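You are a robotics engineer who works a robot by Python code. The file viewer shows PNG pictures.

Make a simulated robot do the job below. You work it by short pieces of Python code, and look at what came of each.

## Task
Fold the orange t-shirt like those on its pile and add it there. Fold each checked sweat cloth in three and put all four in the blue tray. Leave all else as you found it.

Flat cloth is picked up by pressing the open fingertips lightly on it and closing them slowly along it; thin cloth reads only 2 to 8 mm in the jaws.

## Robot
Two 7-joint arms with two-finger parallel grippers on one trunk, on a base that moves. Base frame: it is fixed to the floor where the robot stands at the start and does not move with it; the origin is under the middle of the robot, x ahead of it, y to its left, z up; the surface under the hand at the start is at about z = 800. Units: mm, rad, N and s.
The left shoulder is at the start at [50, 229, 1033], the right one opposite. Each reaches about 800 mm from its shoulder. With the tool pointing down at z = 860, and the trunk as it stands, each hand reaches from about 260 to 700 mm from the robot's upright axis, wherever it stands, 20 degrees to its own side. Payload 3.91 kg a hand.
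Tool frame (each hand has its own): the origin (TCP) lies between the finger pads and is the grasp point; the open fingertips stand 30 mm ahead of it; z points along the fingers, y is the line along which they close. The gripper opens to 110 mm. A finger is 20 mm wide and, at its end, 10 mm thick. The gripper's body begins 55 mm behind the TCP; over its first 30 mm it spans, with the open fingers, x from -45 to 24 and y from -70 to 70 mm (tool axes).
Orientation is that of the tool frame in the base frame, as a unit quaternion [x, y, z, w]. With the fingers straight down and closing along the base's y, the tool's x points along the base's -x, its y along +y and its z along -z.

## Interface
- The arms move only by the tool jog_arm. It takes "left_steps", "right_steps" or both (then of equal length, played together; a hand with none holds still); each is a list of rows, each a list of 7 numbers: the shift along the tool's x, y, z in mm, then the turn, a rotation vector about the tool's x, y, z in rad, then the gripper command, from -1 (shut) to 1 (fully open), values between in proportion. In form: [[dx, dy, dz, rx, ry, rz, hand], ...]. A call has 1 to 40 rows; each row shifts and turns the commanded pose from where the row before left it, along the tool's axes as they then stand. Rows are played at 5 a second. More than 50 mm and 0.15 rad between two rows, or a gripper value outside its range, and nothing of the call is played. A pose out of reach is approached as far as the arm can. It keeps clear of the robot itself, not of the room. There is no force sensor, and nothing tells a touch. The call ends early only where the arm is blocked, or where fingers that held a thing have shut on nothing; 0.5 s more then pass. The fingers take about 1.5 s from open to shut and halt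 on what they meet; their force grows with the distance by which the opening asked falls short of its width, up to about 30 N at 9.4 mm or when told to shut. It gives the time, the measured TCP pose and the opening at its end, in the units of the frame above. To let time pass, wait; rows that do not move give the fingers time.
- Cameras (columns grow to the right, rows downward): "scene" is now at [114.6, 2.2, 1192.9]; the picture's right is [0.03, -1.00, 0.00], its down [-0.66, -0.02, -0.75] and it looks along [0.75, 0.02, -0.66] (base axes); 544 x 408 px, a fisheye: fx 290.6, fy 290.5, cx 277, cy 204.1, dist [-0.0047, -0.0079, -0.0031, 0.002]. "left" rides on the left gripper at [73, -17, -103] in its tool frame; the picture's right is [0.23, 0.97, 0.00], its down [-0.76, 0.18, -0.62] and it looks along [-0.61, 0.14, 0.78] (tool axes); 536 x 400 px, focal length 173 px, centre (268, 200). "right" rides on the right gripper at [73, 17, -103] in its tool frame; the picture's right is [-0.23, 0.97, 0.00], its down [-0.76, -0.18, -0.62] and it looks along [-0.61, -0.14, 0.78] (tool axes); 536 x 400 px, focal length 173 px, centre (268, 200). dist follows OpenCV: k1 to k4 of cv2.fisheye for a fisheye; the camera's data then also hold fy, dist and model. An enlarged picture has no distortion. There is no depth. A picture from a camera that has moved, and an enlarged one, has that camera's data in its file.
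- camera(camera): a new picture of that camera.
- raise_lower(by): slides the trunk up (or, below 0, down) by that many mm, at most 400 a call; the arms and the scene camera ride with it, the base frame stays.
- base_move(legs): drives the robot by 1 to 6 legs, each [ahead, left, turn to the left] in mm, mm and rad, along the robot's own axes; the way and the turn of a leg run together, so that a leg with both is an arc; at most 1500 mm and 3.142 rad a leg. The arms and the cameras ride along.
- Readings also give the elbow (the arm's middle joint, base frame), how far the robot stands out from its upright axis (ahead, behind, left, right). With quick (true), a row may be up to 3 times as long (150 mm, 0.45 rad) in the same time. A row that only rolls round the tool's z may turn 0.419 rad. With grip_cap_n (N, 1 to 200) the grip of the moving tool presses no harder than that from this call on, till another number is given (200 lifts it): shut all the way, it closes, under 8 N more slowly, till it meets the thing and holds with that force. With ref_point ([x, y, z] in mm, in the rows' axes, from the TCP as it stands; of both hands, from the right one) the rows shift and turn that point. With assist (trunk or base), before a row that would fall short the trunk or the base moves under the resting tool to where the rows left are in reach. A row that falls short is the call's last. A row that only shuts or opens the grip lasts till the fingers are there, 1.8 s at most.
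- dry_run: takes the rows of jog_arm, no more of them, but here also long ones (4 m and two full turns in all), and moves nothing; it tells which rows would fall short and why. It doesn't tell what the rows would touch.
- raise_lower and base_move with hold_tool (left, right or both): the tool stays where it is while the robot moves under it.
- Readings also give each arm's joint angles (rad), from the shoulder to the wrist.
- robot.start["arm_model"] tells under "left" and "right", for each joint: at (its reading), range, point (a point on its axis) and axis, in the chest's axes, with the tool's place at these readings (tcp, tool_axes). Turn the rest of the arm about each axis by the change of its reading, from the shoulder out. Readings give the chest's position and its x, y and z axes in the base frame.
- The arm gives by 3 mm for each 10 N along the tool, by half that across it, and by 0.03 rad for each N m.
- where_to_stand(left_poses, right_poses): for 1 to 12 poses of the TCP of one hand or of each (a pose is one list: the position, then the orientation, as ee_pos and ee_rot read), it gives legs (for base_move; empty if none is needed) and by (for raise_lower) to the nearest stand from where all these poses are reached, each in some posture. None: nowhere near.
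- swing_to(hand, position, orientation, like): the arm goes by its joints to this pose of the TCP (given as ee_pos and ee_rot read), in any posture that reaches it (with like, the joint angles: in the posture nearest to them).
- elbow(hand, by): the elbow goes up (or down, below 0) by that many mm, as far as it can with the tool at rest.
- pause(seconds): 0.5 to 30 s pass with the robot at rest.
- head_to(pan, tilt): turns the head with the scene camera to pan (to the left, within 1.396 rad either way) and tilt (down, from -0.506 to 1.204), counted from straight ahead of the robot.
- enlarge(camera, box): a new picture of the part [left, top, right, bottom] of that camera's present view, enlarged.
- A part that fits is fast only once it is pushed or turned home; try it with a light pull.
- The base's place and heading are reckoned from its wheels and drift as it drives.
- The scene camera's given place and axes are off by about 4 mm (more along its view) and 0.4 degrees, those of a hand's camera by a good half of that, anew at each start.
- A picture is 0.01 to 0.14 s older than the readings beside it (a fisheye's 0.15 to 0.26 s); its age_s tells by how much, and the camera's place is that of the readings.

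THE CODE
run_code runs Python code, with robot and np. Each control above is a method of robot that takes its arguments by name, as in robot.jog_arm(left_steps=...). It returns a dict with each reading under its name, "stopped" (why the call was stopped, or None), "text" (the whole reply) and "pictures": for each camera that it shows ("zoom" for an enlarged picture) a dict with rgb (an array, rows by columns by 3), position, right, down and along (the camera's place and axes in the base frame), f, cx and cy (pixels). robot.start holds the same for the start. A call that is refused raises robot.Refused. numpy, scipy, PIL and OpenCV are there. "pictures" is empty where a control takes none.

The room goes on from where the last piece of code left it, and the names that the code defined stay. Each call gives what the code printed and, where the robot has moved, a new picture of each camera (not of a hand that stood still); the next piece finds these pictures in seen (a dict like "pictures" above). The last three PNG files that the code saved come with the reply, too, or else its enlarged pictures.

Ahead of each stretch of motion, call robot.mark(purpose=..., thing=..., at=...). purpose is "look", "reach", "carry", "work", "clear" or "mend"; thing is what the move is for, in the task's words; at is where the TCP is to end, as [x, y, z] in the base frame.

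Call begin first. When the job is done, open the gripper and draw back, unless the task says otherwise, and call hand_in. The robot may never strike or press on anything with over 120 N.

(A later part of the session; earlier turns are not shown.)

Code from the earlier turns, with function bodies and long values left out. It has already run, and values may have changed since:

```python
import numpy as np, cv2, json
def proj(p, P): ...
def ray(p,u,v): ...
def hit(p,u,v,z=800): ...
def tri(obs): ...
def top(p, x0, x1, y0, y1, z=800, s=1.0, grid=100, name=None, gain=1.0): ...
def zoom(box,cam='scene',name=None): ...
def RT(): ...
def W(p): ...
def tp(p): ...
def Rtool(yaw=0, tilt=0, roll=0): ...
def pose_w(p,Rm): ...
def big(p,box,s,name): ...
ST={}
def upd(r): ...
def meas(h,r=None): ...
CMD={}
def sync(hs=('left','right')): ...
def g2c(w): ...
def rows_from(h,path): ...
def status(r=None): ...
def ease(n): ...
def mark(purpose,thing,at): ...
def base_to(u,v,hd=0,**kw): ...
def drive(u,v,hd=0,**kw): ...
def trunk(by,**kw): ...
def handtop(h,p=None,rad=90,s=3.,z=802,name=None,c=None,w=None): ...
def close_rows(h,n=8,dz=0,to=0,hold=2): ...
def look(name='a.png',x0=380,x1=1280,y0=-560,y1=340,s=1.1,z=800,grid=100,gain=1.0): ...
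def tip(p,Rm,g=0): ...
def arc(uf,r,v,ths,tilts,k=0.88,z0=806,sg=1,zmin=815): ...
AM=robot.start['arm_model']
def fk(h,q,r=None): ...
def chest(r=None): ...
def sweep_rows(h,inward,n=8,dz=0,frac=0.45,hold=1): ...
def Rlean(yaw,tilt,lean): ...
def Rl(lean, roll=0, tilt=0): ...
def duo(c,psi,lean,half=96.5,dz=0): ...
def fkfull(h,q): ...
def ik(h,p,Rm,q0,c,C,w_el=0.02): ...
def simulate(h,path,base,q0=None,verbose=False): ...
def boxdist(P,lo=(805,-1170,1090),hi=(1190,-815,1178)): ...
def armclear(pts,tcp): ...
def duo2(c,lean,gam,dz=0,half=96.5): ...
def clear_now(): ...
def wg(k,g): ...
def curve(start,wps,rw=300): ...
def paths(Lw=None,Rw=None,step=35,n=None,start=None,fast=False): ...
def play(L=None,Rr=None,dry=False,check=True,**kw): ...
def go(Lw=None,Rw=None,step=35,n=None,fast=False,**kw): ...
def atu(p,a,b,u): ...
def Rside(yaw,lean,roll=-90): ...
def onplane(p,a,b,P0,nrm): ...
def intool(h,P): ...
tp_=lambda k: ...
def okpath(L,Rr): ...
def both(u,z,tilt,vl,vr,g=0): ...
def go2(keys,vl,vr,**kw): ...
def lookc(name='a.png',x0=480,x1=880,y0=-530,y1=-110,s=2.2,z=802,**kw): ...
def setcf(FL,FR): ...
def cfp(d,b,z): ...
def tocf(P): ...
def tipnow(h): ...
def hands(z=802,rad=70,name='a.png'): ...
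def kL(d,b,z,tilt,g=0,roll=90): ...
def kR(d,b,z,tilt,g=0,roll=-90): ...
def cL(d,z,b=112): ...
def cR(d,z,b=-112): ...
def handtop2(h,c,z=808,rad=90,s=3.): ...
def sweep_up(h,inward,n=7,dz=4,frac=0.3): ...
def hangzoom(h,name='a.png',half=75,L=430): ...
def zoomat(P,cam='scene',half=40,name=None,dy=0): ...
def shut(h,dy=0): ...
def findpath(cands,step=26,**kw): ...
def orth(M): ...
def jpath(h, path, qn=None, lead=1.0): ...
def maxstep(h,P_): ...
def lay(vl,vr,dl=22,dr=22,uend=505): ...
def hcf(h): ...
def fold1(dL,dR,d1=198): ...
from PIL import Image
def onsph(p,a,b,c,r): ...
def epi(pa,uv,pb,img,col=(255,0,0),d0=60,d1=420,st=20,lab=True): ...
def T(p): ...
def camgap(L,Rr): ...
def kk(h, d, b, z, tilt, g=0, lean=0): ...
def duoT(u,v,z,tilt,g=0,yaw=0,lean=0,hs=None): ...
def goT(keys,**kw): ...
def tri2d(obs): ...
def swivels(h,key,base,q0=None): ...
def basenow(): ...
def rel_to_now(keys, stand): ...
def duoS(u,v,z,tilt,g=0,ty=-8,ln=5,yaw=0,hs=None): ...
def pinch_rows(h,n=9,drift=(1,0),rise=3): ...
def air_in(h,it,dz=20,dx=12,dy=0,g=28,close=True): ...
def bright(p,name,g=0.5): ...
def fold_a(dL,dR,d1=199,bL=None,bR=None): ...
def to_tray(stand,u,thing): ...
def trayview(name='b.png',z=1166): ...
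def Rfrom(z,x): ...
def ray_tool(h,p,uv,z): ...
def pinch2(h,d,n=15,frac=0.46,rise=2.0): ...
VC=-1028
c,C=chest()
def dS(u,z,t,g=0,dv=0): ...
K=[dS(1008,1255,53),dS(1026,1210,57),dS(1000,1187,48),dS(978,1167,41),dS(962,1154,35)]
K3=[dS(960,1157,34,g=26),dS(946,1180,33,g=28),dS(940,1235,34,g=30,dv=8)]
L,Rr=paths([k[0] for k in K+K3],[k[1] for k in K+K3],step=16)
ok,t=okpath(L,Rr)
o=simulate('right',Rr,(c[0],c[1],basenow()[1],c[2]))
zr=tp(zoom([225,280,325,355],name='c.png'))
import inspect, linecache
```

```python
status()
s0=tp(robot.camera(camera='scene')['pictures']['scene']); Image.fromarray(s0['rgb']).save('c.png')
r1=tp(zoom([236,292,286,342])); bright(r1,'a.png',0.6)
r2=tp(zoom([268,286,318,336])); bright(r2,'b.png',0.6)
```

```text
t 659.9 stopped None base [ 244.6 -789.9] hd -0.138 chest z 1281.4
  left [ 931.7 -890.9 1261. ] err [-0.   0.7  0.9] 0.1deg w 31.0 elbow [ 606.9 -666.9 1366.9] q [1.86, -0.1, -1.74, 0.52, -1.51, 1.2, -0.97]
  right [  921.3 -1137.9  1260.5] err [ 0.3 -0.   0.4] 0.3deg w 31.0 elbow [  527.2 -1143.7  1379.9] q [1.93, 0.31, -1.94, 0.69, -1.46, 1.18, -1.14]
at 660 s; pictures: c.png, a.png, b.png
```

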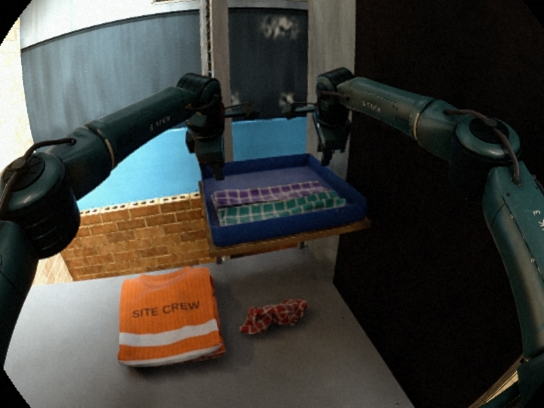

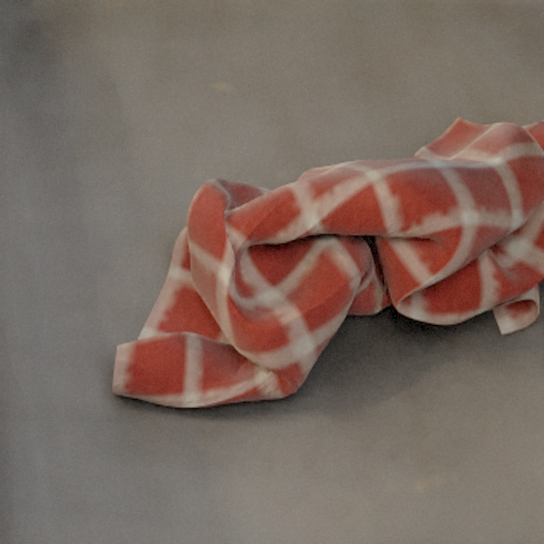

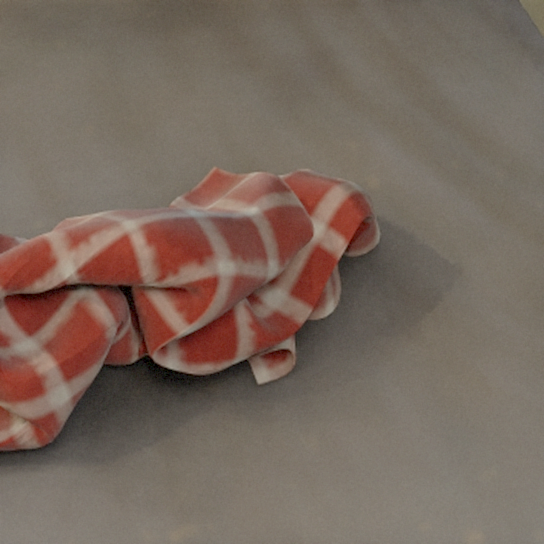

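```python
c,C=chest(); hd=basenow()[1]; print(c,hd,tp_(CMD['left']),np.round(CMD['left'][1],2))
Rk=Rtool(-12,42,90)
La=[tip([830,-875,1232],Rtool(-12,34,90),30),tip([735,-850,1160],Rtool(-14,36,90),30),tip([715,-850,1010],Rtool(-14,40,90),30),tip([772,-880,880],Rk,30)]
L,_=paths(La,None,step=32); print(len(L),okpath(L,None))
o=simulate('left',L,(c[0],c[1],hd,c[2]),verbose=True)
print('shelf',np.min([armclear(x[2],tp_(k)) for x,k in zip(o,L)],0))
L2,_=paths(La+[tip([850,-898,806],Rk,30)],None,step=32); print(okpath(L2,None))
o=simulate('left',L2,(c[0],c[1],hd,c[2])); print(o[-1])
```

```text
[ 240.4 -793.6 1281.4] -7.906817572805362 [ 947.4 -896.8 1235. ] [[-0.2 -0.8  0.5]
 [-1.   0.1 -0.2]
 [ 0.1 -0.5 -0.8]]
17 (True, 'every row is in reach')
[ 911.8 -888.8 1260. ] err 0.0 [1.9, -0.02, -1.76, 0.74, -1.53, 1.2, -0.84] elb [ 609.4 -638.9 1377.8] wr [ 812.1 -857.3 1418.6]
[ 887.3 -885.1 1259.6] err 0.0 [1.94, 0.06, -1.78, 0.95, -1.56, 1.2, -0.71] elb [ 609.7 -614.3 1389.7] wr [ 786.6 -855.8 1418.1]
[ 859.5 -880.4 1258.9] err 0.0 [1.98, 0.12, -1.8, 1.13, -1.59, 1.22, -0.59] elb [ 607.3 -593.9 1401.3] wr [ 757.7 -853.8 1417.1]
[ 829.9 -874.9 1257.7] err 0.0 [2.02, 0.18, -1.81, 1.3, -1.61, 1.24, -0.48] elb [ 603.1 -577.1 1412.4] wr [ 726.7 -851.2 1415.5]
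[ 799.  -868.  1254.2] err 0.0 [2.06, 0.23, -1.82, 1.47, -1.64, 1.25, -0.37] elb [ 598.4 -560.7 1421.4] wr [ 694.4 -845.5 1411.2]
[ 763.9 -858.2 1236.7] err 0.0 [2.08, 0.29, -1.83, 1.67, -1.69, 1.25, -0.24] elb [ 595.4 -541.7 1424.3] wr [ 658.  -834.1 1392.6]
[ 732.6 -848.9 1208.6] err 0.0 [2.07, 0.33, -1.86, 1.84, -1.77, 1.23, -0.09] elb [ 595.7 -529.6 1420.5] wr [ 625.3 -823.4 1363.3]
[ 716.  -845.7 1178.3] err 0.0 [2.04, 0.33, -1.9, 1.93, -1.86, 1.22, 0.01] elb [ 600.2 -528.7 1410.8] wr [ 607.  -818.7 1331.6]
[ 707.4 -845.5 1142.4] err 0.0 [1.98, 0.31, -1.94, 1.98, -1.99, 1.21, 0.12] elb [ 608.  -534.9 1394.8] wr [ 595.7 -817.9 1293.6]
[ 700.9 -845.4 1101.2] err 0.0 [1.9, 0.29, -2.0, 2.01, -2.13, 1.2, 0.23] elb [ 617.  -543.8 1372.1] wr [ 586.6 -817.1 1250.3]
[ 697.1 -845.3 1060.2] err 0.0 [1.82, 0.26, -2.06, 2.0, -2.27, 1.2, 0.32] elb [ 624.6 -553.3 1346. ] wr [ 580.3 -816.4 1207.2]
[ 696.6 -845.5 1024.1] err 0.0 [1.73, 0.23, -2.11, 1.97, -2.38, 1.2, 0.38] elb [ 629.3 -561.8 1320.9] wr [ 577.6 -816.3 1169.3]
[ 702.6 -849.1  992.2] err 0.0 [1.66, 0.2, -2.15, 1.9, -2.46, 1.18, 0.41] elb [ 631.6 -571.7 1297.8] wr [ 582.2 -820.6 1136.4]
[ 713.8 -855.5  963.6] err 0.0 [1.59, 0.16, -2.18, 1.8, -2.51, 1.15, 0.42] elb [ 631.9 -582.6 1276.6] wr [ 592.1 -827.7 1106.9]
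[ 727.3 -863.   938.9] err 0.0 [1.53, 0.13, -2.2, 1.69, -2.54, 1.1, 0.42] elb [ 630.5 -593.7 1257.8] wr [ 604.5 -835.8 1081.3]
[ 740.8 -870.   918.3] err 0.0 [1.48, 0.09, -2.21, 1.58, -2.56, 1.06, 0.41] elb [ 628.  -604.  1241.8] wr [ 617.  -843.3 1060. ]
[ 752.4 -875.8  902.3] err 0.0 [1.44, 0.06, -2.22, 1.49, -2.57, 1.01, 0.4] elb [ 625.1 -612.9 1229. ] wr [ 627.9 -849.5 1043.4]
shelf [275. 178.  42.]
(True, 'every row is in reach')
(array([ 1.2, -0.1, -2.2,  0.8, -2.5,  0.7,  0.2]), np.float64(0.0028738416860893054), array([[ 312.6, -637.4, 1281.4],
       [ 321.4, -573.6, 1281.4],
       [ 405.3, -596.6, 1248.5],
       [ 592.7, -664.9, 1160.6],
       [ 641.7, -725.4, 1101.1],
       [ 705.9, -867.6,  969.5],
       [ 742. , -875.1,  928.6]]))
at 660 s; pictures: scene
```

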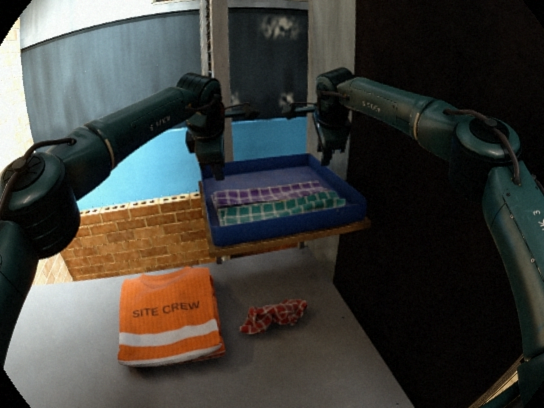

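```python
mark('reach','red checked sweat cloth',[828,-893,830])
play(L,None)
hl=tp(zoom([190,70,370,205],'left')); bright(hl,'a.png',0.6)
hl0=tp(robot.camera(camera='left')['pictures']['left'])
print(proj(hl0,np.array([[840,-884,805],[858,-888,805],[820,-940,805.]])))
```

```text
t 663.6 stopped None base [ 244.6 -789.9] hd -0.138 chest z 1282.6
  left [ 752.4 -876.1  902. ] err [-0.  -0.2 -0.3] 0.2deg w 31.0 elbow [ 626.7 -618.1 1234. ] q [1.46, 0.05, -2.25, 1.49, -2.56, 1.0, 0.42]
  right [  921.5 -1138.   1260.2] err [ 0.5 -0.1  0.1] 0.2deg w 31.0 elbow [  527.3 -1144.6  1380. ] q [1.93, 0.31, -1.94, 0.69, -1.47, 1.18, -1.13]
[[265.8 141.2]
 [256.4 135.8]
 [282.   93.8]]
at 664 s; pictures: scene, left, a.png
```

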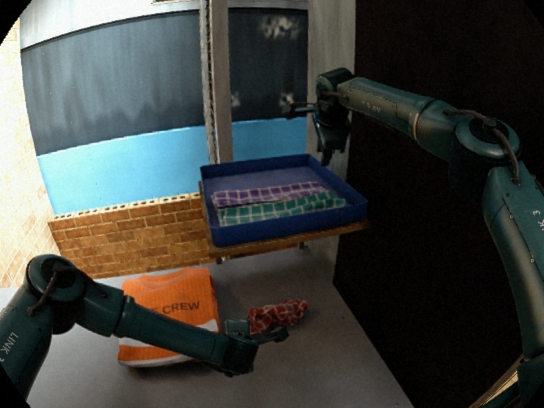

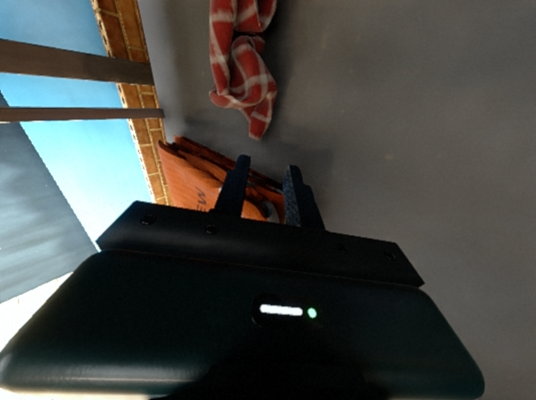

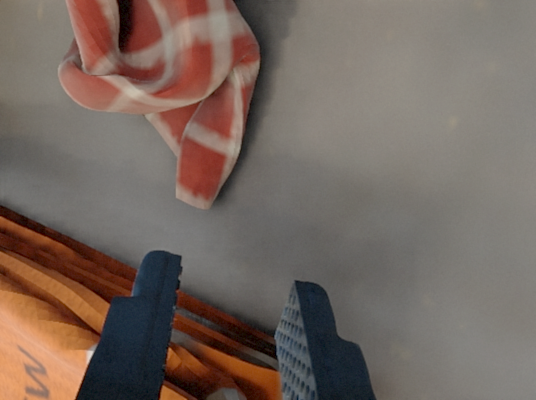

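```python
h2=tp(zoom([220,85,290,145],'left')); 
im=(255*(h2['rgb']/255.)**0.6).astype(np.uint8); Image.fromarray(im).save('a.png'); print(im.shape)
im2=np.ascontiguousarray(im.copy())
for uv,col in (((114,393),(0,255,0)),((117,345),(0,255,255)),((194,333),(255,255,0)),((193,406),(255,0,255)),((277,378),(0,0,255)),((176,272),(255,255,255))):
    epi(r1,uv,h2,im2,col,d0=740,d1=860,st=5,lab=False)
Image.fromarray(im2).save('b.png')
```

```text
(400, 536, 3)
at 664 s; pictures: a.png, b.png
```

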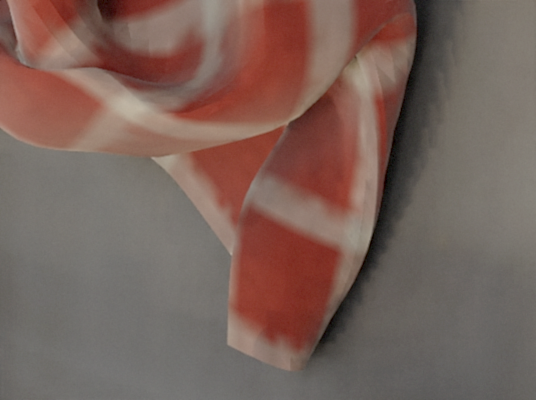

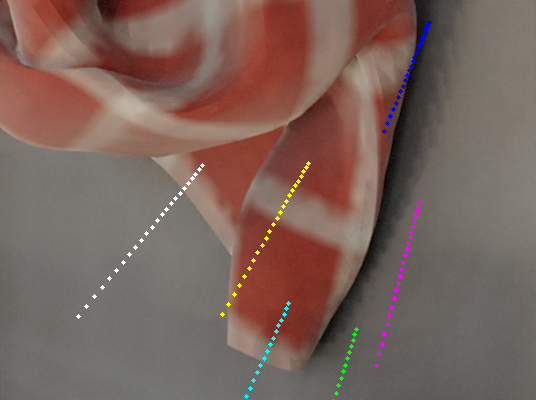

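```python
for n_,a_,b_ in (('Ln',(114,393),(301,369)),('Lf',(117,345),(228,345)),('Sf',(194,333),(252,188)),('Sn',(193,406),(368,240)),('X',(193,395),(345,238)),('tab',(172,272),(158,160)),('S2',(268,378),(368,62)),('cross',(222,275),(135,105))):
    X,e=tri([(r1,*a_),(h2,*b_)]); print(n_,X.round(1),np.round(e[0],1), 'hand ray at z802',hit(h2,*b_,z=802).round(), 'scene',hit(r1,*a_,z=802).round())
print(h2['position'],r1['position'])
top(h2,790,920,-990,-860,z=808,s=5,grid=20,name='a.png',gain=1.8); top(r1,790,920,-990,-860,z=808,s=5,grid=20,name='b.png',gain=1.8);
h3=tp(zoom([200,20,300,110],'left')); bright(h3,'c.png',0.6)
```

```text
Ln [ 838.  -884.7  813.3] 4.1 hand ray at z802 [ 854. -882.  802.] scene [ 842. -884.  802.]
Lf [ 846.4 -888.8  826.1] 3.6 hand ray at z802 [ 876. -883.  802.] scene [ 861. -889.  802.]
Sf [ 841.8 -916.3  825.9] 3.2 hand ray at z802 [ 869. -915.  802.] scene [ 857. -917.  802.]
Sn [ 824.1 -910.   812.6] 3.7 hand ray at z802 [ 837. -909.  802.] scene [ 827. -910.  802.]
X [ 823.4 -910.4  819.7] 3.9 hand ray at z802 [ 843. -909.  802.] scene [ 832. -911.  802.]
tab [ 876.8 -916.8  817.2] 3.8 hand ray at z802 [ 898. -918.  802.] scene [ 886. -916.  802.]
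S2 [ 815.5 -936.5  826.7] 3.4 hand ray at z802 [ 840. -939.  802.] scene [ 830. -938.  802.]
cross [ 837.6 -927.7  856.4] 3.2 hand ray at z802 [ 906. -928.  802.] scene [ 878. -934.  802.]
[ 681.4 -935.5  989.8] [ 356.6 -827.2 1461.1]
at 664 s; pictures: a.png, b.png, c.png
```

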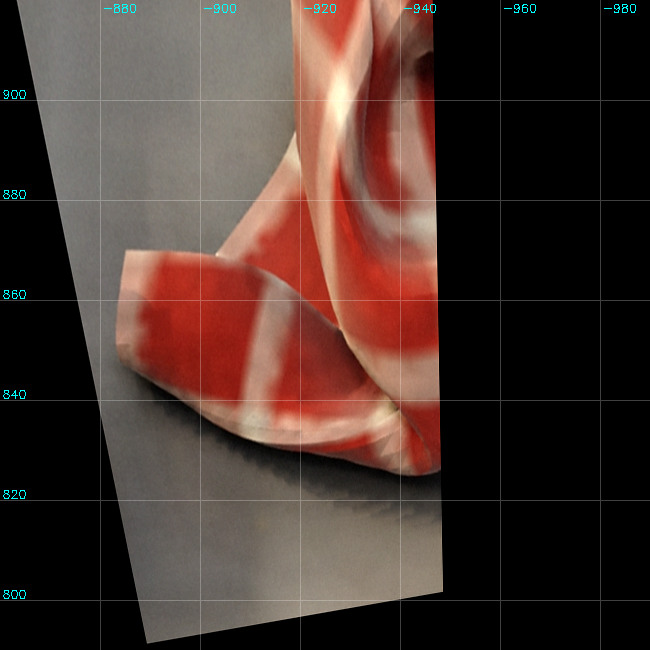

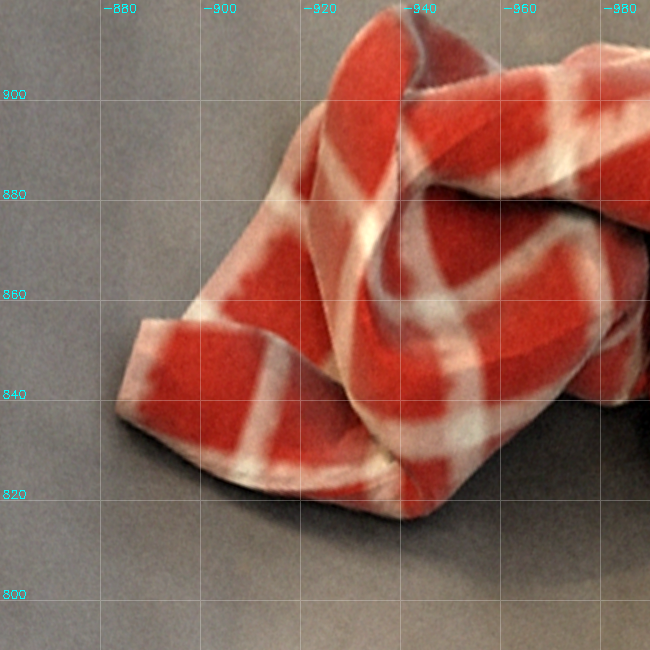

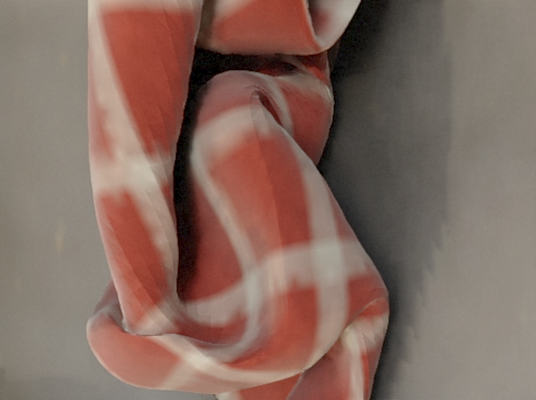

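```python
print([hit(hl,*uv,z=z).round().tolist() for uv,z in (((5,207),805),((130,272),805),((270,335),805),((60,310),850))])
hp=tp(zoom([150,110,330,245],'left')); bright(hp,'a.png',0.6)
tl=25; Rk=Rtool(-12,tl,90); Pc=np.array([853,-897,0.])
zc=lambda w:799.5+(w/2+10)*np.sin(np.radians(tl))
Pg=Pc+[0,0,zc(40)]
La=[tip(Pg-34*Rk[:,2],Rtool(-12,28,90),40),tip(Pg-8*Rk[:,2],Rk,40)]
L,_=paths(La,None,step=18); print(len(L),okpath(L,None))
c,C=chest(); o=simulate('left',L,(c[0],c[1],hd,c[2]),verbose=True)
print('shelf',np.min([armclear(x[2],tp_(k)) for x,k in zip(o,L)],0))
k=tip(Pg,Rk,40)
for z_ in (-55,-85):
  print([ (k[0]+k[1]@[x_,y_,z_]).round().tolist() for x_ in (-45,) for y_ in (-70,-35,0,35,70)])
```

```text
[[1047.0, -848.0, 805.0], [910.0, -836.0, 805.0], [808.0, -833.0, 805.0], [915.0, -823.0, 850.0]]
6 (True, 'every row is in reach')
[ 767.4 -879.   900.7] err 0.0 [1.46, 0.04, -2.23, 1.41, -2.47, 0.94, 0.34] elb [ 624.9 -620.3 1234.6] wr [ 648.5 -853.9 1046.7]
[ 787.  -883.1  895.1] err 0.0 [1.44, 0.01, -2.22, 1.28, -2.34, 0.86, 0.19] elb [ 623.1 -627.  1230.6] wr [ 676.4 -859.7 1047.8]
[ 806.2 -887.1  885.1] err 0.0 [1.4, -0.02, -2.19, 1.12, -2.18, 0.8, -0.0] elb [ 619.  -636.7 1219.4] wr [ 705.6 -865.9 1044.9]
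[ 821.7 -890.3  872.9] err 0.0 [1.34, -0.06, -2.15, 0.94, -2.02, 0.77, -0.23] elb [ 612.  -648.8 1202.3] wr [ 731.5 -871.4 1039.1]
[ 832.  -892.5  859.3] err 0.0 [1.28, -0.11, -2.1, 0.76, -1.92, 0.76, -0.42] elb [ 602.2 -663.1 1184. ] wr [ 749.1 -875.1 1029.3]
[ 837.3 -893.7  846.6] err 0.0 [1.22, -0.16, -2.06, 0.61, -1.85, 0.75, -0.56] elb [ 591.3 -677.2 1168.6] wr [ 758.7 -877.1 1018.8]
shelf [253.  83.  83.]
[[889.0, -859.0, 919.0], [858.0, -852.0, 904.0], [827.0, -846.0, 889.0], [796.0, -839.0, 874.0], [765.0, -832.0, 860.0]]
[[877.0, -856.0, 946.0], [846.0, -849.0, 931.0], [815.0, -843.0, 916.0], [784.0, -836.0, 902.0], [753.0, -830.0, 887.0]]
at 664 s; pictures: scene, a.png
```

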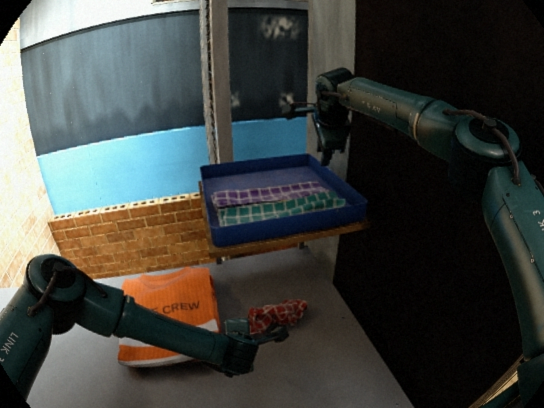

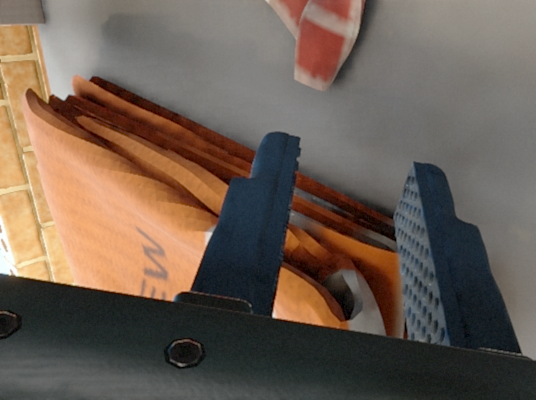

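```python
tl=28; Rk=Rtool(-12,tl,90); Pc=np.array([854,-898,0.])
Pg=Pc+[0,0,zc(40)]
go([tip(Pg-36*Rk[:,2],Rtool(-12,30,90),40),tip(Pg-7*Rk[:,2],Rk,40)],None,step=18)
h4=tp(zoom([200,110,330,210],'left')); bright(h4,'a.png',0.6)
zs=tp(zoom([200,215,320,335],name='b.png'))
```

```text
t 665.2 stopped None base [ 244.6 -789.9] hd -0.138 chest z 1281.8
  left [ 836.7 -894.5  846. ] err [-0.3 -0.1 -0.3] 0.2deg w 39.1 elbow [ 596.7 -671.4 1172. ] q [1.24, -0.13, -2.11, 0.7, -1.94, 0.72, -0.41]
  right [  921.3 -1138.1  1260.3] err [ 0.3 -0.2  0.2] 0.2deg w 31.0 elbow [  527.6 -1143.5  1380. ] q [1.93, 0.31, -1.94, 0.69, -1.46, 1.18, -1.14]
at 665 s; pictures: scene, left, a.png, b.png
```

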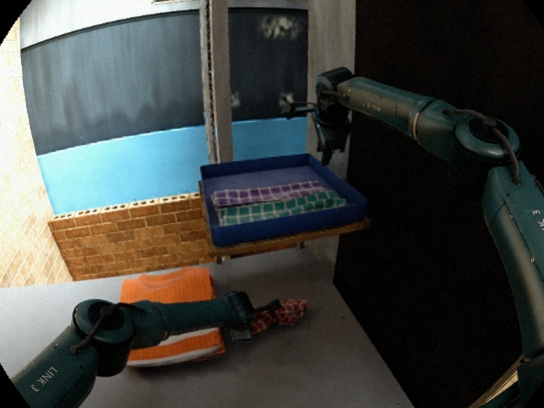

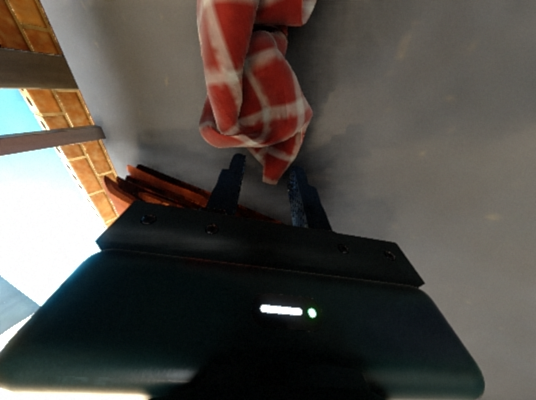

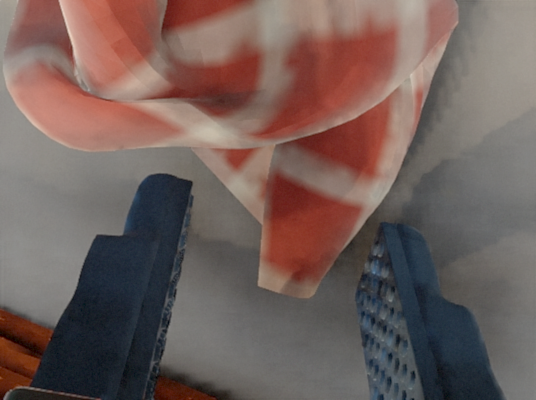

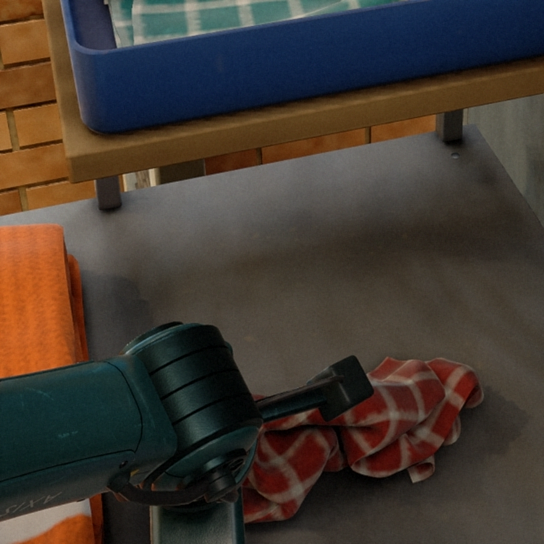

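```python
for n_,a_,b_ in (('Ln',(301,369),(312,297)),('Lf',(228,345),(258,285)),('Sf',(252,188),(278,160)),('X',(345,238),(372,197)),('tab',(158,160),(200,155))):
    X,e=tri([(h2,*a_),(h4,*b_)]); print(n_,X.round(1),np.round(e[0],1),intool('left',X).round(1))
print(tipnow('left'))
```

```text
Ln [ 843.1 -885.1  814.2] 0.8 [-10.5  11.1  30.1]
Lf [ 852.1 -889.7  825. ] 0.0 [-7.8 -2.5 25.1]
Sf [ 849.9 -917.1  821.8] 0.4 [19.5 -4.1 29.6]
X [ 831.8 -911.   815.4] 0.0 [17.2 15.6 26.3]
tab [ 857.8 -920.8  837.7] 0.7 [ 21.5 -19.1  19.5]
[ 850.5 -897.3  819.5]
at 665 s; pictures: none, as the robot has not moved
```

```python
Pc=np.array([852,-900,1.])
rows=[tip(Pc+[0,0,zc(40)],Rk,40)]*2+[tip(Pc+[0,0,zc(max(w,8))],Rk,w) for w in (35,29,23,17,11,5,0,0)]
play(rows,None)
h5=tp(zoom([200,110,330,210],'left')); bright(h5,'a.png',0.6)
if ST['r']['left_width']>1:
    mark('carry','red checked sweat cloth',[690,-760,1255])
    go([tip(Pc+[-28,0,850],Rtool(-12,28,90),0)],None,n=4)
    h6=tp(zoom([200,90,340,210],'left')); bright(h6,'b.png',0.6)
```

```text
t 667.8 stopped None base [ 244.6 -789.9] hd -0.138 chest z 1281.7
  left [ 836.8 -897.   835. ] err [-1.4  0.1  1.4] 0.3deg w 9.4 elbow [ 588.8 -680.7 1161. ] q [1.19, -0.16, -2.1, 0.6, -1.92, 0.71, -0.47]
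  right [  920.8 -1137.9  1260.8] err [-0.2 -0.   0.7] 0.2deg w 31.0 elbow [  527.2 -1144.7  1380. ] q [1.93, 0.31, -1.94, 0.69, -1.46, 1.18, -1.13]
t 669.1 stopped None base [ 244.6 -789.9] hd -0.138 chest z 1281.7
  left [ 809.8 -896.6  877.6] err [-0.4  0.5  0.1] 0.2deg w 9.4 elbow [ 614.5 -648.3 1206. ] q [1.36, -0.04, -2.13, 1.0, -2.04, 0.81, -0.19]
  right [  921.3 -1138.1  1260.5] err [ 0.3 -0.2  0.4] 0.2deg w 31.0 elbow [  527.2 -1144.7  1380. ] q [1.93, 0.31, -1.94, 0.69, -1.46, 1.18, -1.13]
at 669 s; pictures: scene, left, a.png, b.png
```

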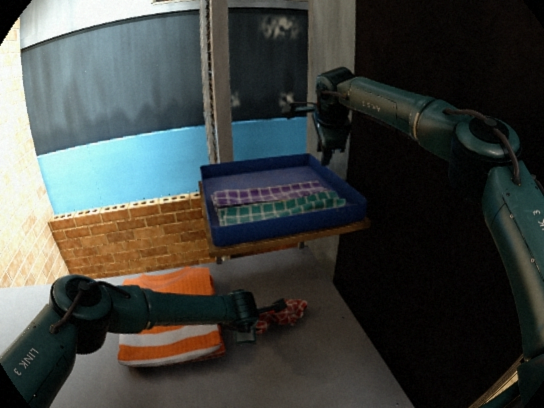

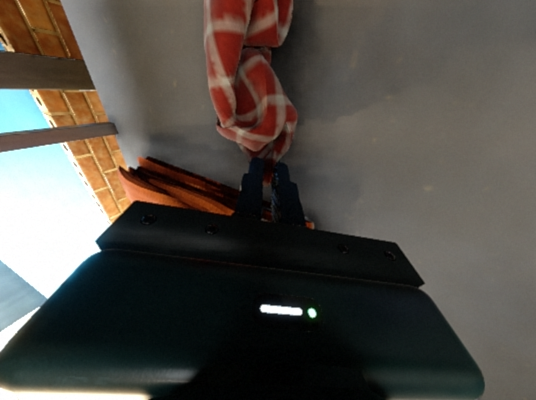

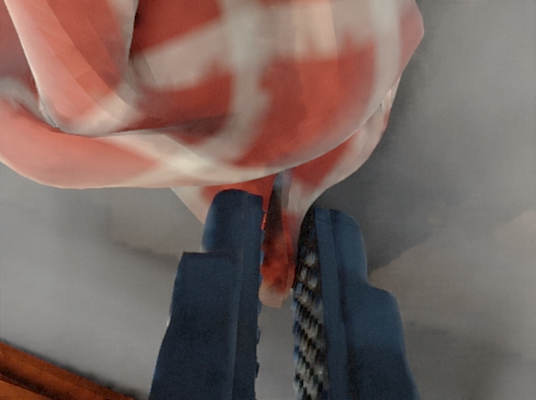

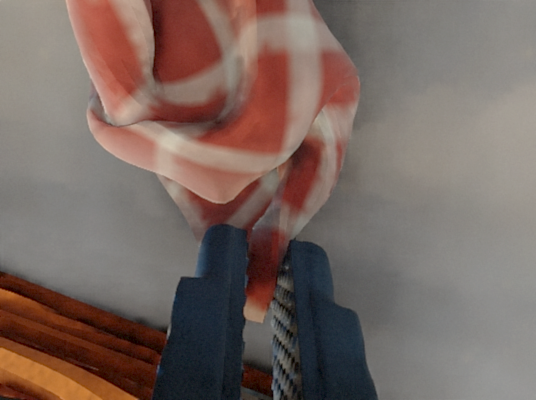

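```python
La=[tip([745,-900,905],Rtool(-12,28,90)),tip([680,-875,1040],Rtool(-10,24,94)),tip([685,-825,1210],Rtool(-3,20,106)),tip([715,-788,1332],Rtool(4,20,118))]
L,_=paths(La,None,step=30); print(len(L),okpath(L,None))
c,C=chest(); o=simulate('left',L,(c[0],c[1],hd,c[2]))
print('shelf',np.min([armclear(x[2],tp_(k)) for x,k in zip(o,L)],0),[np.round(x[0],1).tolist() for x in o[::4]])
print('cam to R arm',min(np.linalg.norm((k[0]+k[1]@[73,-17,-108])[1]-(-1140)) for k in L))
mark('carry','red checked sweat cloth',[705,-789,1360])
play(L,None)
```

```text
19 (True, 'every row is in reach')
shelf [258. 105. 104.] [[1.4, -0.0, -2.1, 1.1, -2.1, 0.8, -0.1], [1.6, 0.1, -2.1, 1.5, -2.1, 1.1, 0.2], [1.8, 0.2, -1.9, 1.9, -1.9, 1.3, 0.2], [2.0, 0.3, -1.7, 1.9, -1.5, 1.5, 0.3], [2.2, 0.4, -1.6, 1.7, -1.3, 1.7, 0.3]]
cam to R arm 178.94443843307556
t 673.4 stopped None base [ 244.6 -789.9] hd -0.138 chest z 1281.9
  left [ 704.2 -788.  1361. ] err [-0.6  0.8  0.8] 0.2deg w 9.8 elbow [ 564.1 -510.  1467.1] q [2.25, 0.39, -1.62, 1.56, -1.29, 1.71, 0.29]
  right [  921.3 -1137.8  1260.9] err [0.3 0.1 0.8] 0.2deg w 31.0 elbow [  527.2 -1144.7  1380. ] q [1.93, 0.31, -1.94, 0.69, -1.46, 1.18, -1.13]
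at 673 s; pictures: scene, left
```

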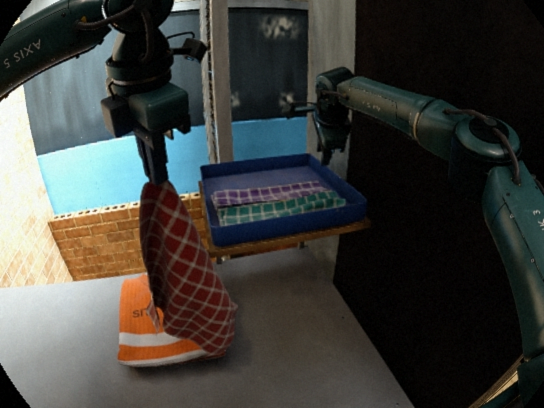

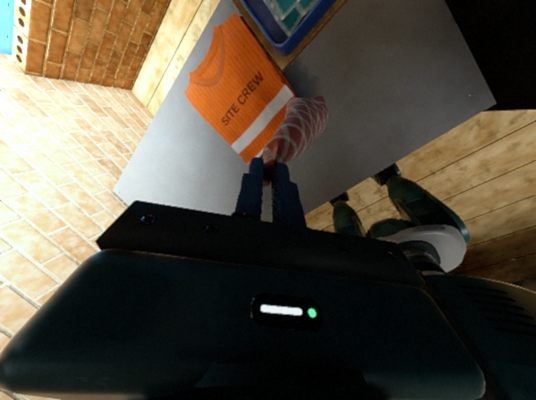

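```python
mark('carry','red checked sweat cloth',[660,-280,1260])
drive(205,-350,0)
trunk(-100)
upd(robot.head_to(pan=0.05,tilt=0.72))
ha=hangzoom('left'); hl=tp(zoom([200,60,380,220],'left',name='c.png'))
print(tipnow('left'),tipnow('right'))
```

```text
t 678.1 stopped None base [ 210.7 -339.5] hd -0.017 chest z 1281.8
  left [ 667.4 -278.  1360.4] err [0. 0. 0.] 0.0deg w 9.8 elbow [ 494.4  -18.7 1467. ] q [2.25, 0.39, -1.62, 1.56, -1.29, 1.71, 0.29]
  right [ 926.3 -598.7 1260.2] err [0. 0. 0.] 0.0deg w 31.0 elbow [ 536.1 -653.4 1380. ] q [1.93, 0.31, -1.94, 0.69, -1.46, 1.18, -1.13]
t 680.0 stopped None base [ 210.7 -339.3] hd -0.017 chest z 1182.2
  left [ 667.  -277.4 1261.4] err [0. 0. 0.] 0.0deg w 9.8 elbow [ 494.5  -18.8 1367. ] q [2.25, 0.38, -1.62, 1.56, -1.29, 1.72, 0.29]
  right [ 926.2 -597.2 1161.2] err [0. 0. 0.] 0.0deg w 31.0 elbow [ 536.4 -652.6 1281. ] q [1.93, 0.31, -1.94, 0.69, -1.46, 1.18, -1.13]
[ 677.8 -275.4 1232.5] [ 942.5 -600.9 1135.3]
at 682 s; pictures: scene, right, left, a.png, c.png
```

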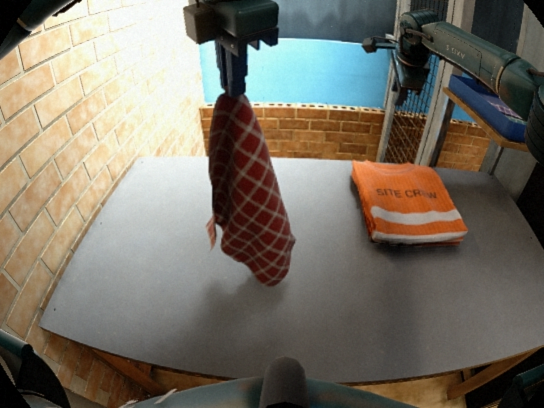

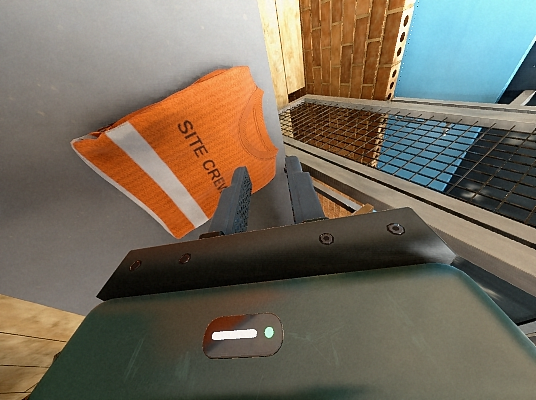

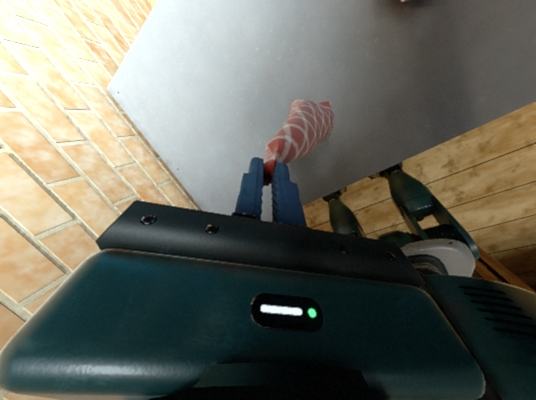

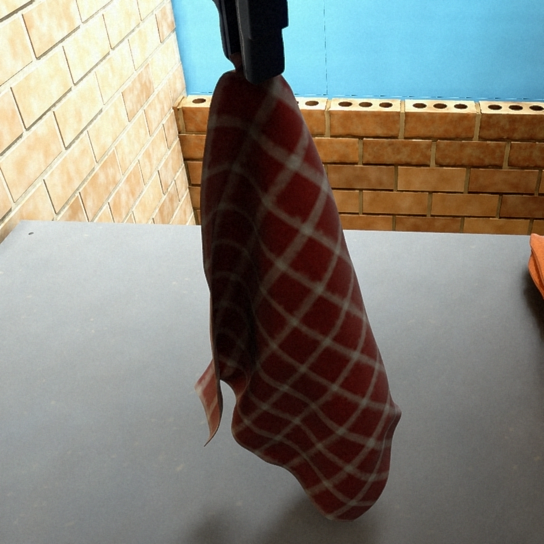

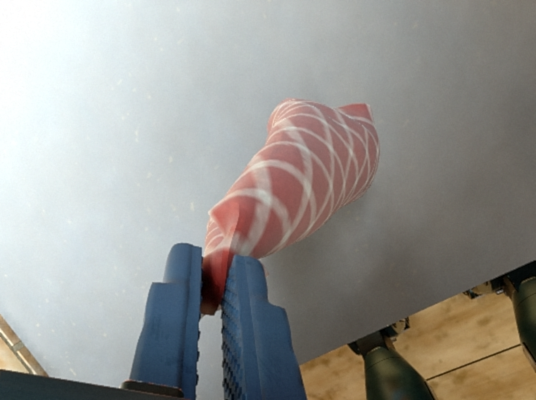

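```python
ha=hangzoom('left',half=62,name='c.png'); bright(ha,'c.png',0.55)
hb=tp(zoom([195,195,305,305])); bright(hb,'a.png',0.55)
hl=tp(zoom([265,85,350,170],'left',name='b.png'))
```

```text
at 682 s; pictures: c.png, a.png, b.png
```

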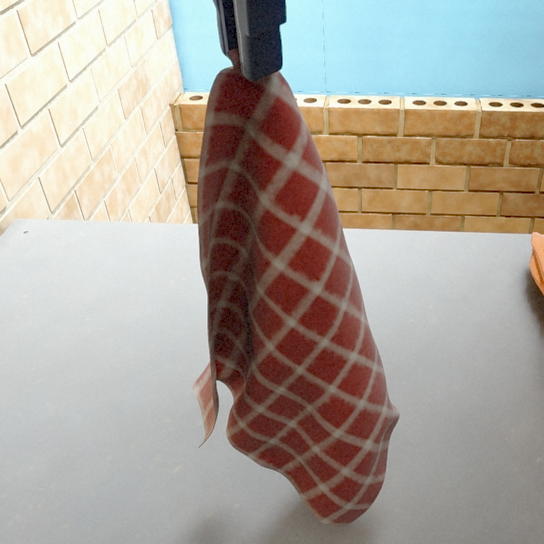

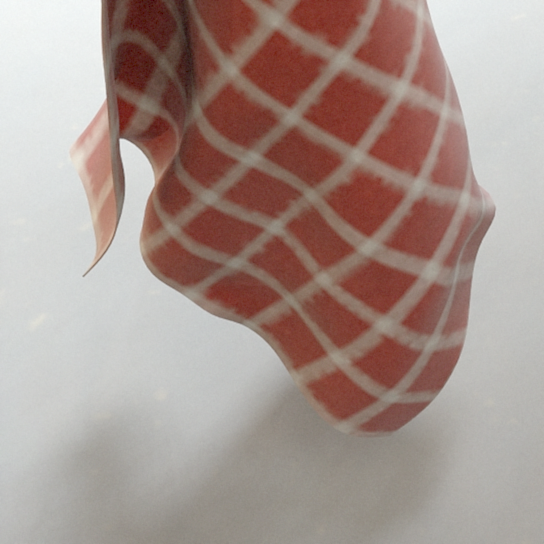

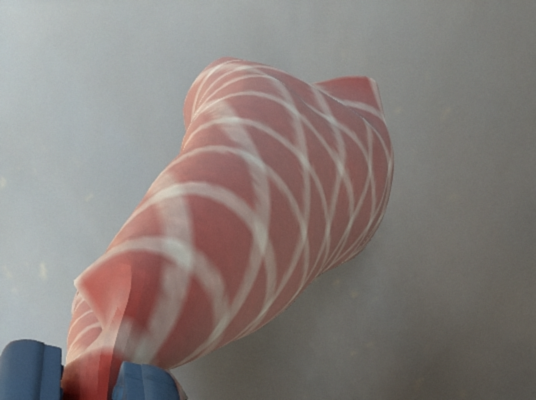

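```python
t_=tipnow('left'); print(t_)
for r_ in (235,250,265): print(r_,'D',onsph(hb,85,275,t_,r_),'edge',onsph(hb,120,190,t_,r_-35),'fold',onsph(hb,70,152,t_,r_+3))
for du in (-60,-40,-20,0,20): print(du,(atu(hb,85,275,t_[0]+du)-t_).round(),(atu(hb,70,152,t_[0]+du+40)-t_).round(), (atu(hb,493,210,t_[0]+du+40)-t_).round(),(atu(hb,370,433,t_[0]+du+20)-t_).round())
for n_,a_,b_ in (('bulge',(493,210),(372,80)),):
    X,e=tri([(hb,*a_),(hl,*b_)]); print(n_,(X-t_).round(),e)
h1=tp(zoom([198,205,243,260])); bright(h1,'a.png',0.55)
h2=tp(zoom([195,85,265,165])); bright(h2,'b.png',0.5)
```

```text
[ 677.8 -275.4 1232.5]
235 D ([array([-230.,  -11.,  -47.]), array([-101.,   42., -208.])], 11301) edge ([array([-184.,   -2.,  -79.]), array([-100.,   27., -171.])], 4044) fold ([array([-237.,  -16.,  -13.]), array([ -33.,   65., -227.])], 23442)
250 D ([array([-248.,  -18.,  -24.]), array([ -83.,   50., -230.])], 18576) edge ([array([-208.,  -11.,  -52.]), array([ -76.,   35., -198.])], 10269) fold ([array([-252.,  -21.,    2.]), array([ -18.,   71., -242.])], 30807)
265 D ([array([-264.,  -25.,   -5.]), array([ -68.,   56., -250.])], 26301) edge ([array([-227.,  -17.,  -31.]), array([ -57.,   42., -219.])], 16944) fold ([array([-266.,  -27.,   17.]), array([  -4.,   77., -257.])], 38622)
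-60 [ -60.   59. -260.] [ -20.   70. -240.] [ -20.  -84. -266.] [ -40.  -37. -384.]
-40 [ -40.   68. -285.] [   0.   78. -261.] [   0.  -85. -288.] [ -20.  -35. -416.]
-20 [ -20.   76. -310.] [  20.   86. -281.] [  20.  -86. -310.] [   0.  -34. -447.]
0 [   0.   84. -335.] [  40.   94. -302.] [  40.  -88. -333.] [  20.  -32. -478.]
20 [  20.   92. -360.] [  60.  102. -323.] [  60.  -89. -355.] [  40.  -30. -510.]
bulge [  28.  -88. -319.] [1.6220816948874566, 1.6220816948873624]
at 682 s; pictures: a.png, b.png
```

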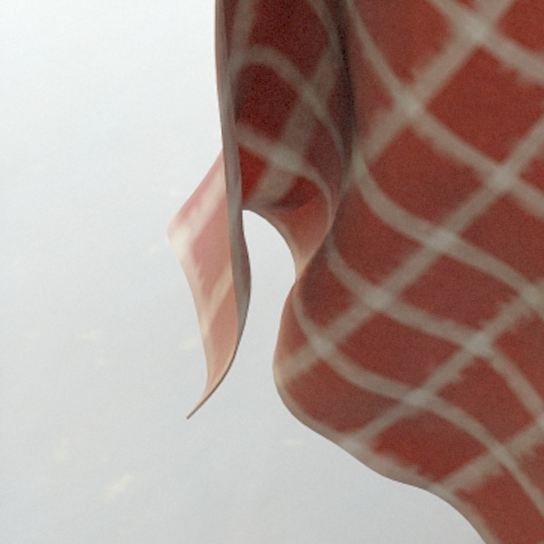

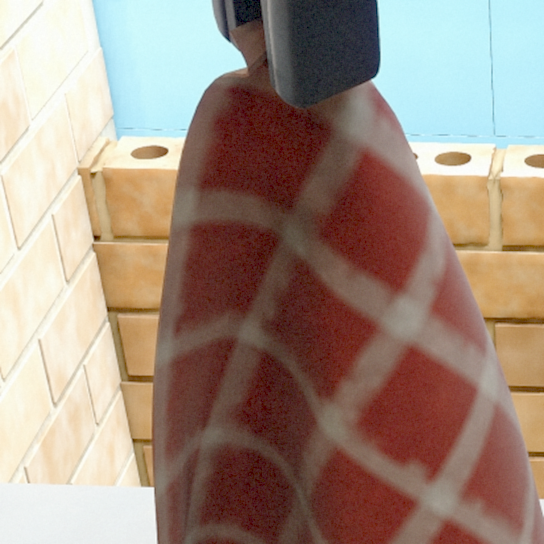

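```python
La=[tip([752,-285,1232],Rtool(24,22,157))]
Ra=[tip([790,-580,1110],Rtool(-5,22,-90),30),tip([660,-535,1060],Rside(-8,22),30),tip([615,-475,1010],Rside(-18,54),28),tip([622,-410,985],Rside(-26,78),28)]
L,Rr=paths(La,Ra,step=28); print(len(L),okpath(L,Rr),camgap(L,Rr))
c,C=chest(); hd=basenow()[1]
for h,P_ in (('left',L),('right',Rr)):
    o=simulate(h,P_,(c[0],c[1],hd,c[2])); print([np.round(x[0],1).tolist() for x in o[::4]+[o[-1]]],max(x[1] for x in o),o[-1][2][3])
print(np.round(AM['left']['range'],2).tolist())
```

```text
23 (True, 'every row is in reach') [234. 259. 233.]
[[2.3, 0.4, -1.6, 1.5, -1.3, 1.7, 0.3], [2.3, 0.4, -1.6, 1.5, -1.3, 1.7, 0.4], [2.3, 0.3, -1.7, 1.4, -1.3, 1.7, 0.5], [2.2, 0.3, -1.7, 1.4, -1.3, 1.7, 0.7], [2.2, 0.2, -1.7, 1.3, -1.3, 1.7, 0.8], [2.2, 0.2, -1.8, 1.2, -1.3, 1.7, 0.9], [2.2, 0.2, -1.8, 1.2, -1.3, 1.7, 1.0]] 0.00017009098733517493 [ 509.   -78.6 1367.7]
[[2.0, 0.4, -1.9, 0.8, -1.5, 1.2, -1.1], [2.1, 0.6, -2.0, 1.3, -1.5, 1.3, -0.8], [2.1, 0.8, -1.9, 1.7, -1.3, 1.3, -0.7], [2.0, 1.1, -1.9, 2.0, -1.1, 1.1, -0.6], [1.8, 1.3, -1.9, 2.2, -1.1, 0.6, -0.7], [1.2, 1.2, -1.7, 2.2, -0.8, 0.1, -1.1], [0.9, 1.2, -1.4, 2.2, -0.8, 0.1, -1.3]] 0.007794478643555178 [ 363.4 -846.8 1095.2]
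[[-1.15, 2.97], [-0.4, 2.57], [-2.57, 2.57], [0.03, 2.51], [-2.86, 2.86], [-2.01, 2.01], [-3.0, 3.0]]
at 682 s; pictures: scene
```

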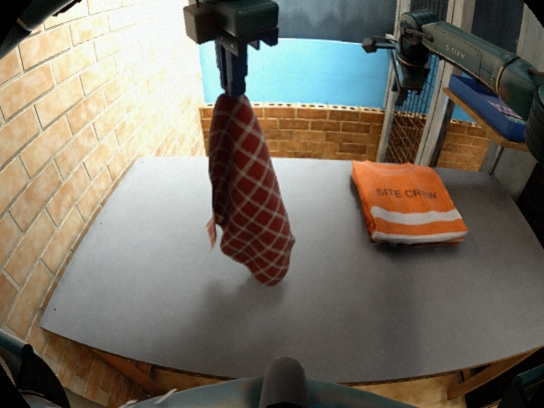

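```python
mark('reach','red checked sweat cloth',[609,-436,991])
play(L,Rr); upd(robot.pause(seconds=0.8))
ha=hangzoom('left',half=62); bright(ha,'a.png',0.55); hr=tp(zoom([150,0,390,200],'right')); bright(hr,'b.png',0.6)
```

```text
t 687.3 stopped None base [ 210.7 -339.3] hd -0.017 chest z 1182.1
  left [ 742.3 -288.8 1258. ] err [ 0.6  0.8 -1.8] 0.2deg w 9.8 elbow [ 511.9  -77.  1366.1] q [2.22, 0.19, -1.75, 1.19, -1.34, 1.71, 0.98]
  right [ 609.6 -436.5  990.3] err [ 0.5 -0.2 -0.9] 0.2deg w 28.1 elbow [ 363.  -846.7 1095. ] q [0.91, 1.15, -1.39, 2.19, -0.73, 0.08, -1.33]
at 688 s; pictures: scene, right, left, a.png, b.png
```

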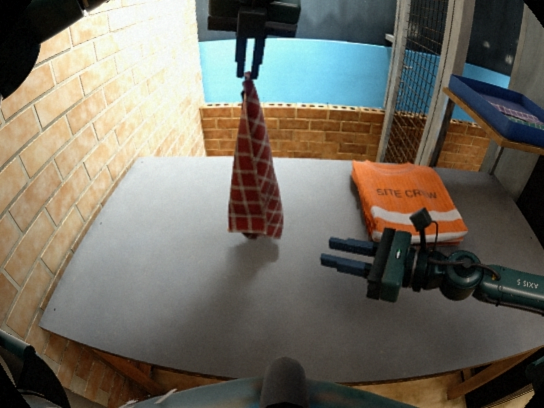

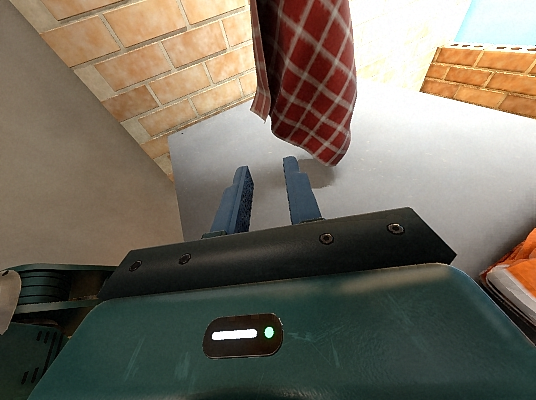

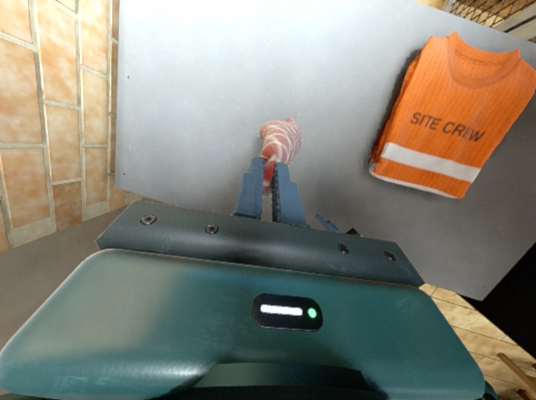

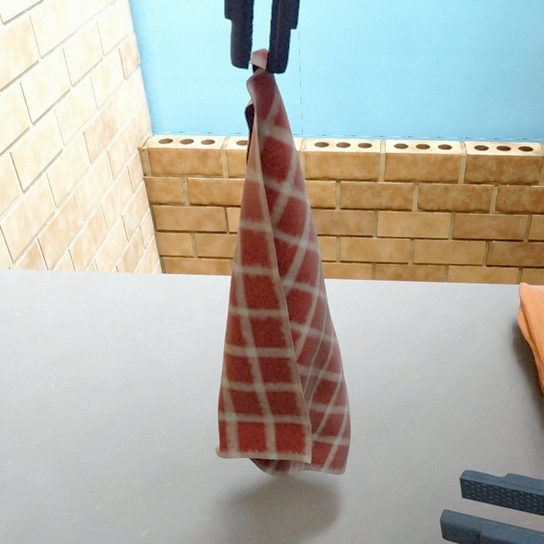

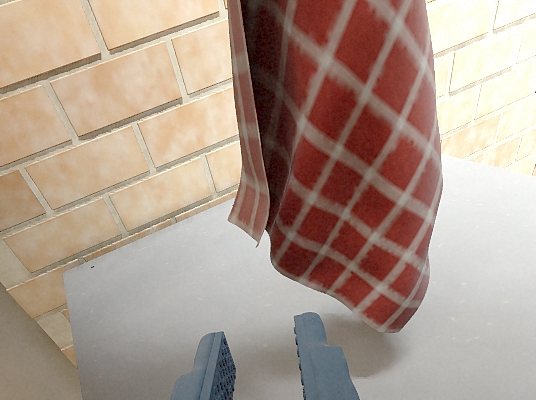

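```python
t_=tipnow('left')
hb=tp(zoom([218,180,288,250])); bright(hb,'a.png',0.6); h2=tp(zoom([230,65,300,135],'right')); bright(h2,'b.png',0.6)
```

```text
at 688 s; pictures: a.png, b.png
```

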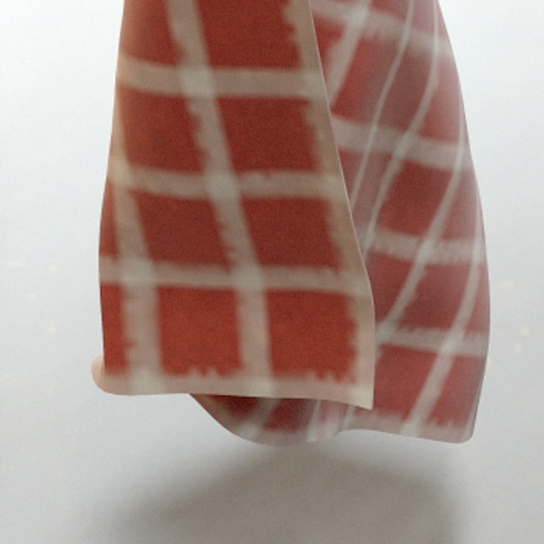

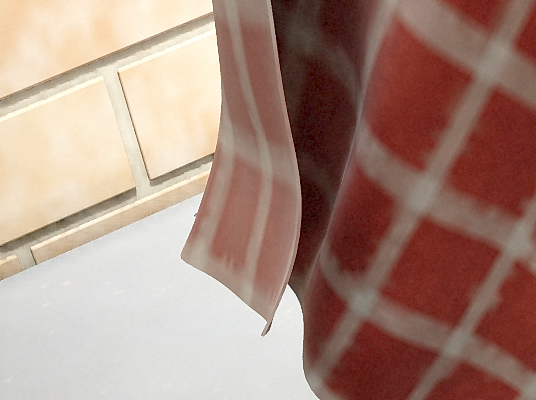

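```python
PT={}
for n_,a_,b_ in (('D',(372,409),(264,336)),('up1',(369,286),(301,200)),('up2',(344,185),(279,50)),('bot1',(258,398),(246,303)),('bot2',(147,393),(198,270)),('bot3',(100,388),(182,258)),('x1',(250,275),(268,170))):
    X,e=tri([(hb,*a_),(h2,*b_)]); PT[n_]=X; print(n_,X.round(),(X-t_).round(),np.round(e[0],1),intool('right',X).round())
for k in ('bot1','bot2'):
    d=PT[k]-PT['D']; print(np.degrees(np.arctan2(d[1],d[0])),d.round())
```

```text
D [ 667. -309.  971.] [ -86.  -25. -259.] 1.9 [ 11.  -5. 141.]
up1 [ 684. -308.  995.] [ -68.  -24. -235.] 0.8 [ 36.  10. 144.]
up2 [ 689. -302. 1022.] [ -63.  -18. -208.] 0.4 [ 64.  13. 146.]
bot1 [ 675. -280.  966.] [ -77.    4. -265.] 2.2 [ 12. -10. 172.]
bot2 [ 675. -252.  966.] [ -77.   33. -264.] 1.9 [ 18. -23. 196.]
bot3 [ 676. -240.  966.] [ -77.   45. -264.] 1.5 [ 20. -28. 207.]
x1 [ 691. -278.  992.] [ -62.    6. -238.] 1.2 [ 40.   3. 174.]
73.86137430057862 [ 9. 30. -6.]
81.97784237505313 [ 8. 58. -5.]
at 688 s; pictures: none, as the robot has not moved
```

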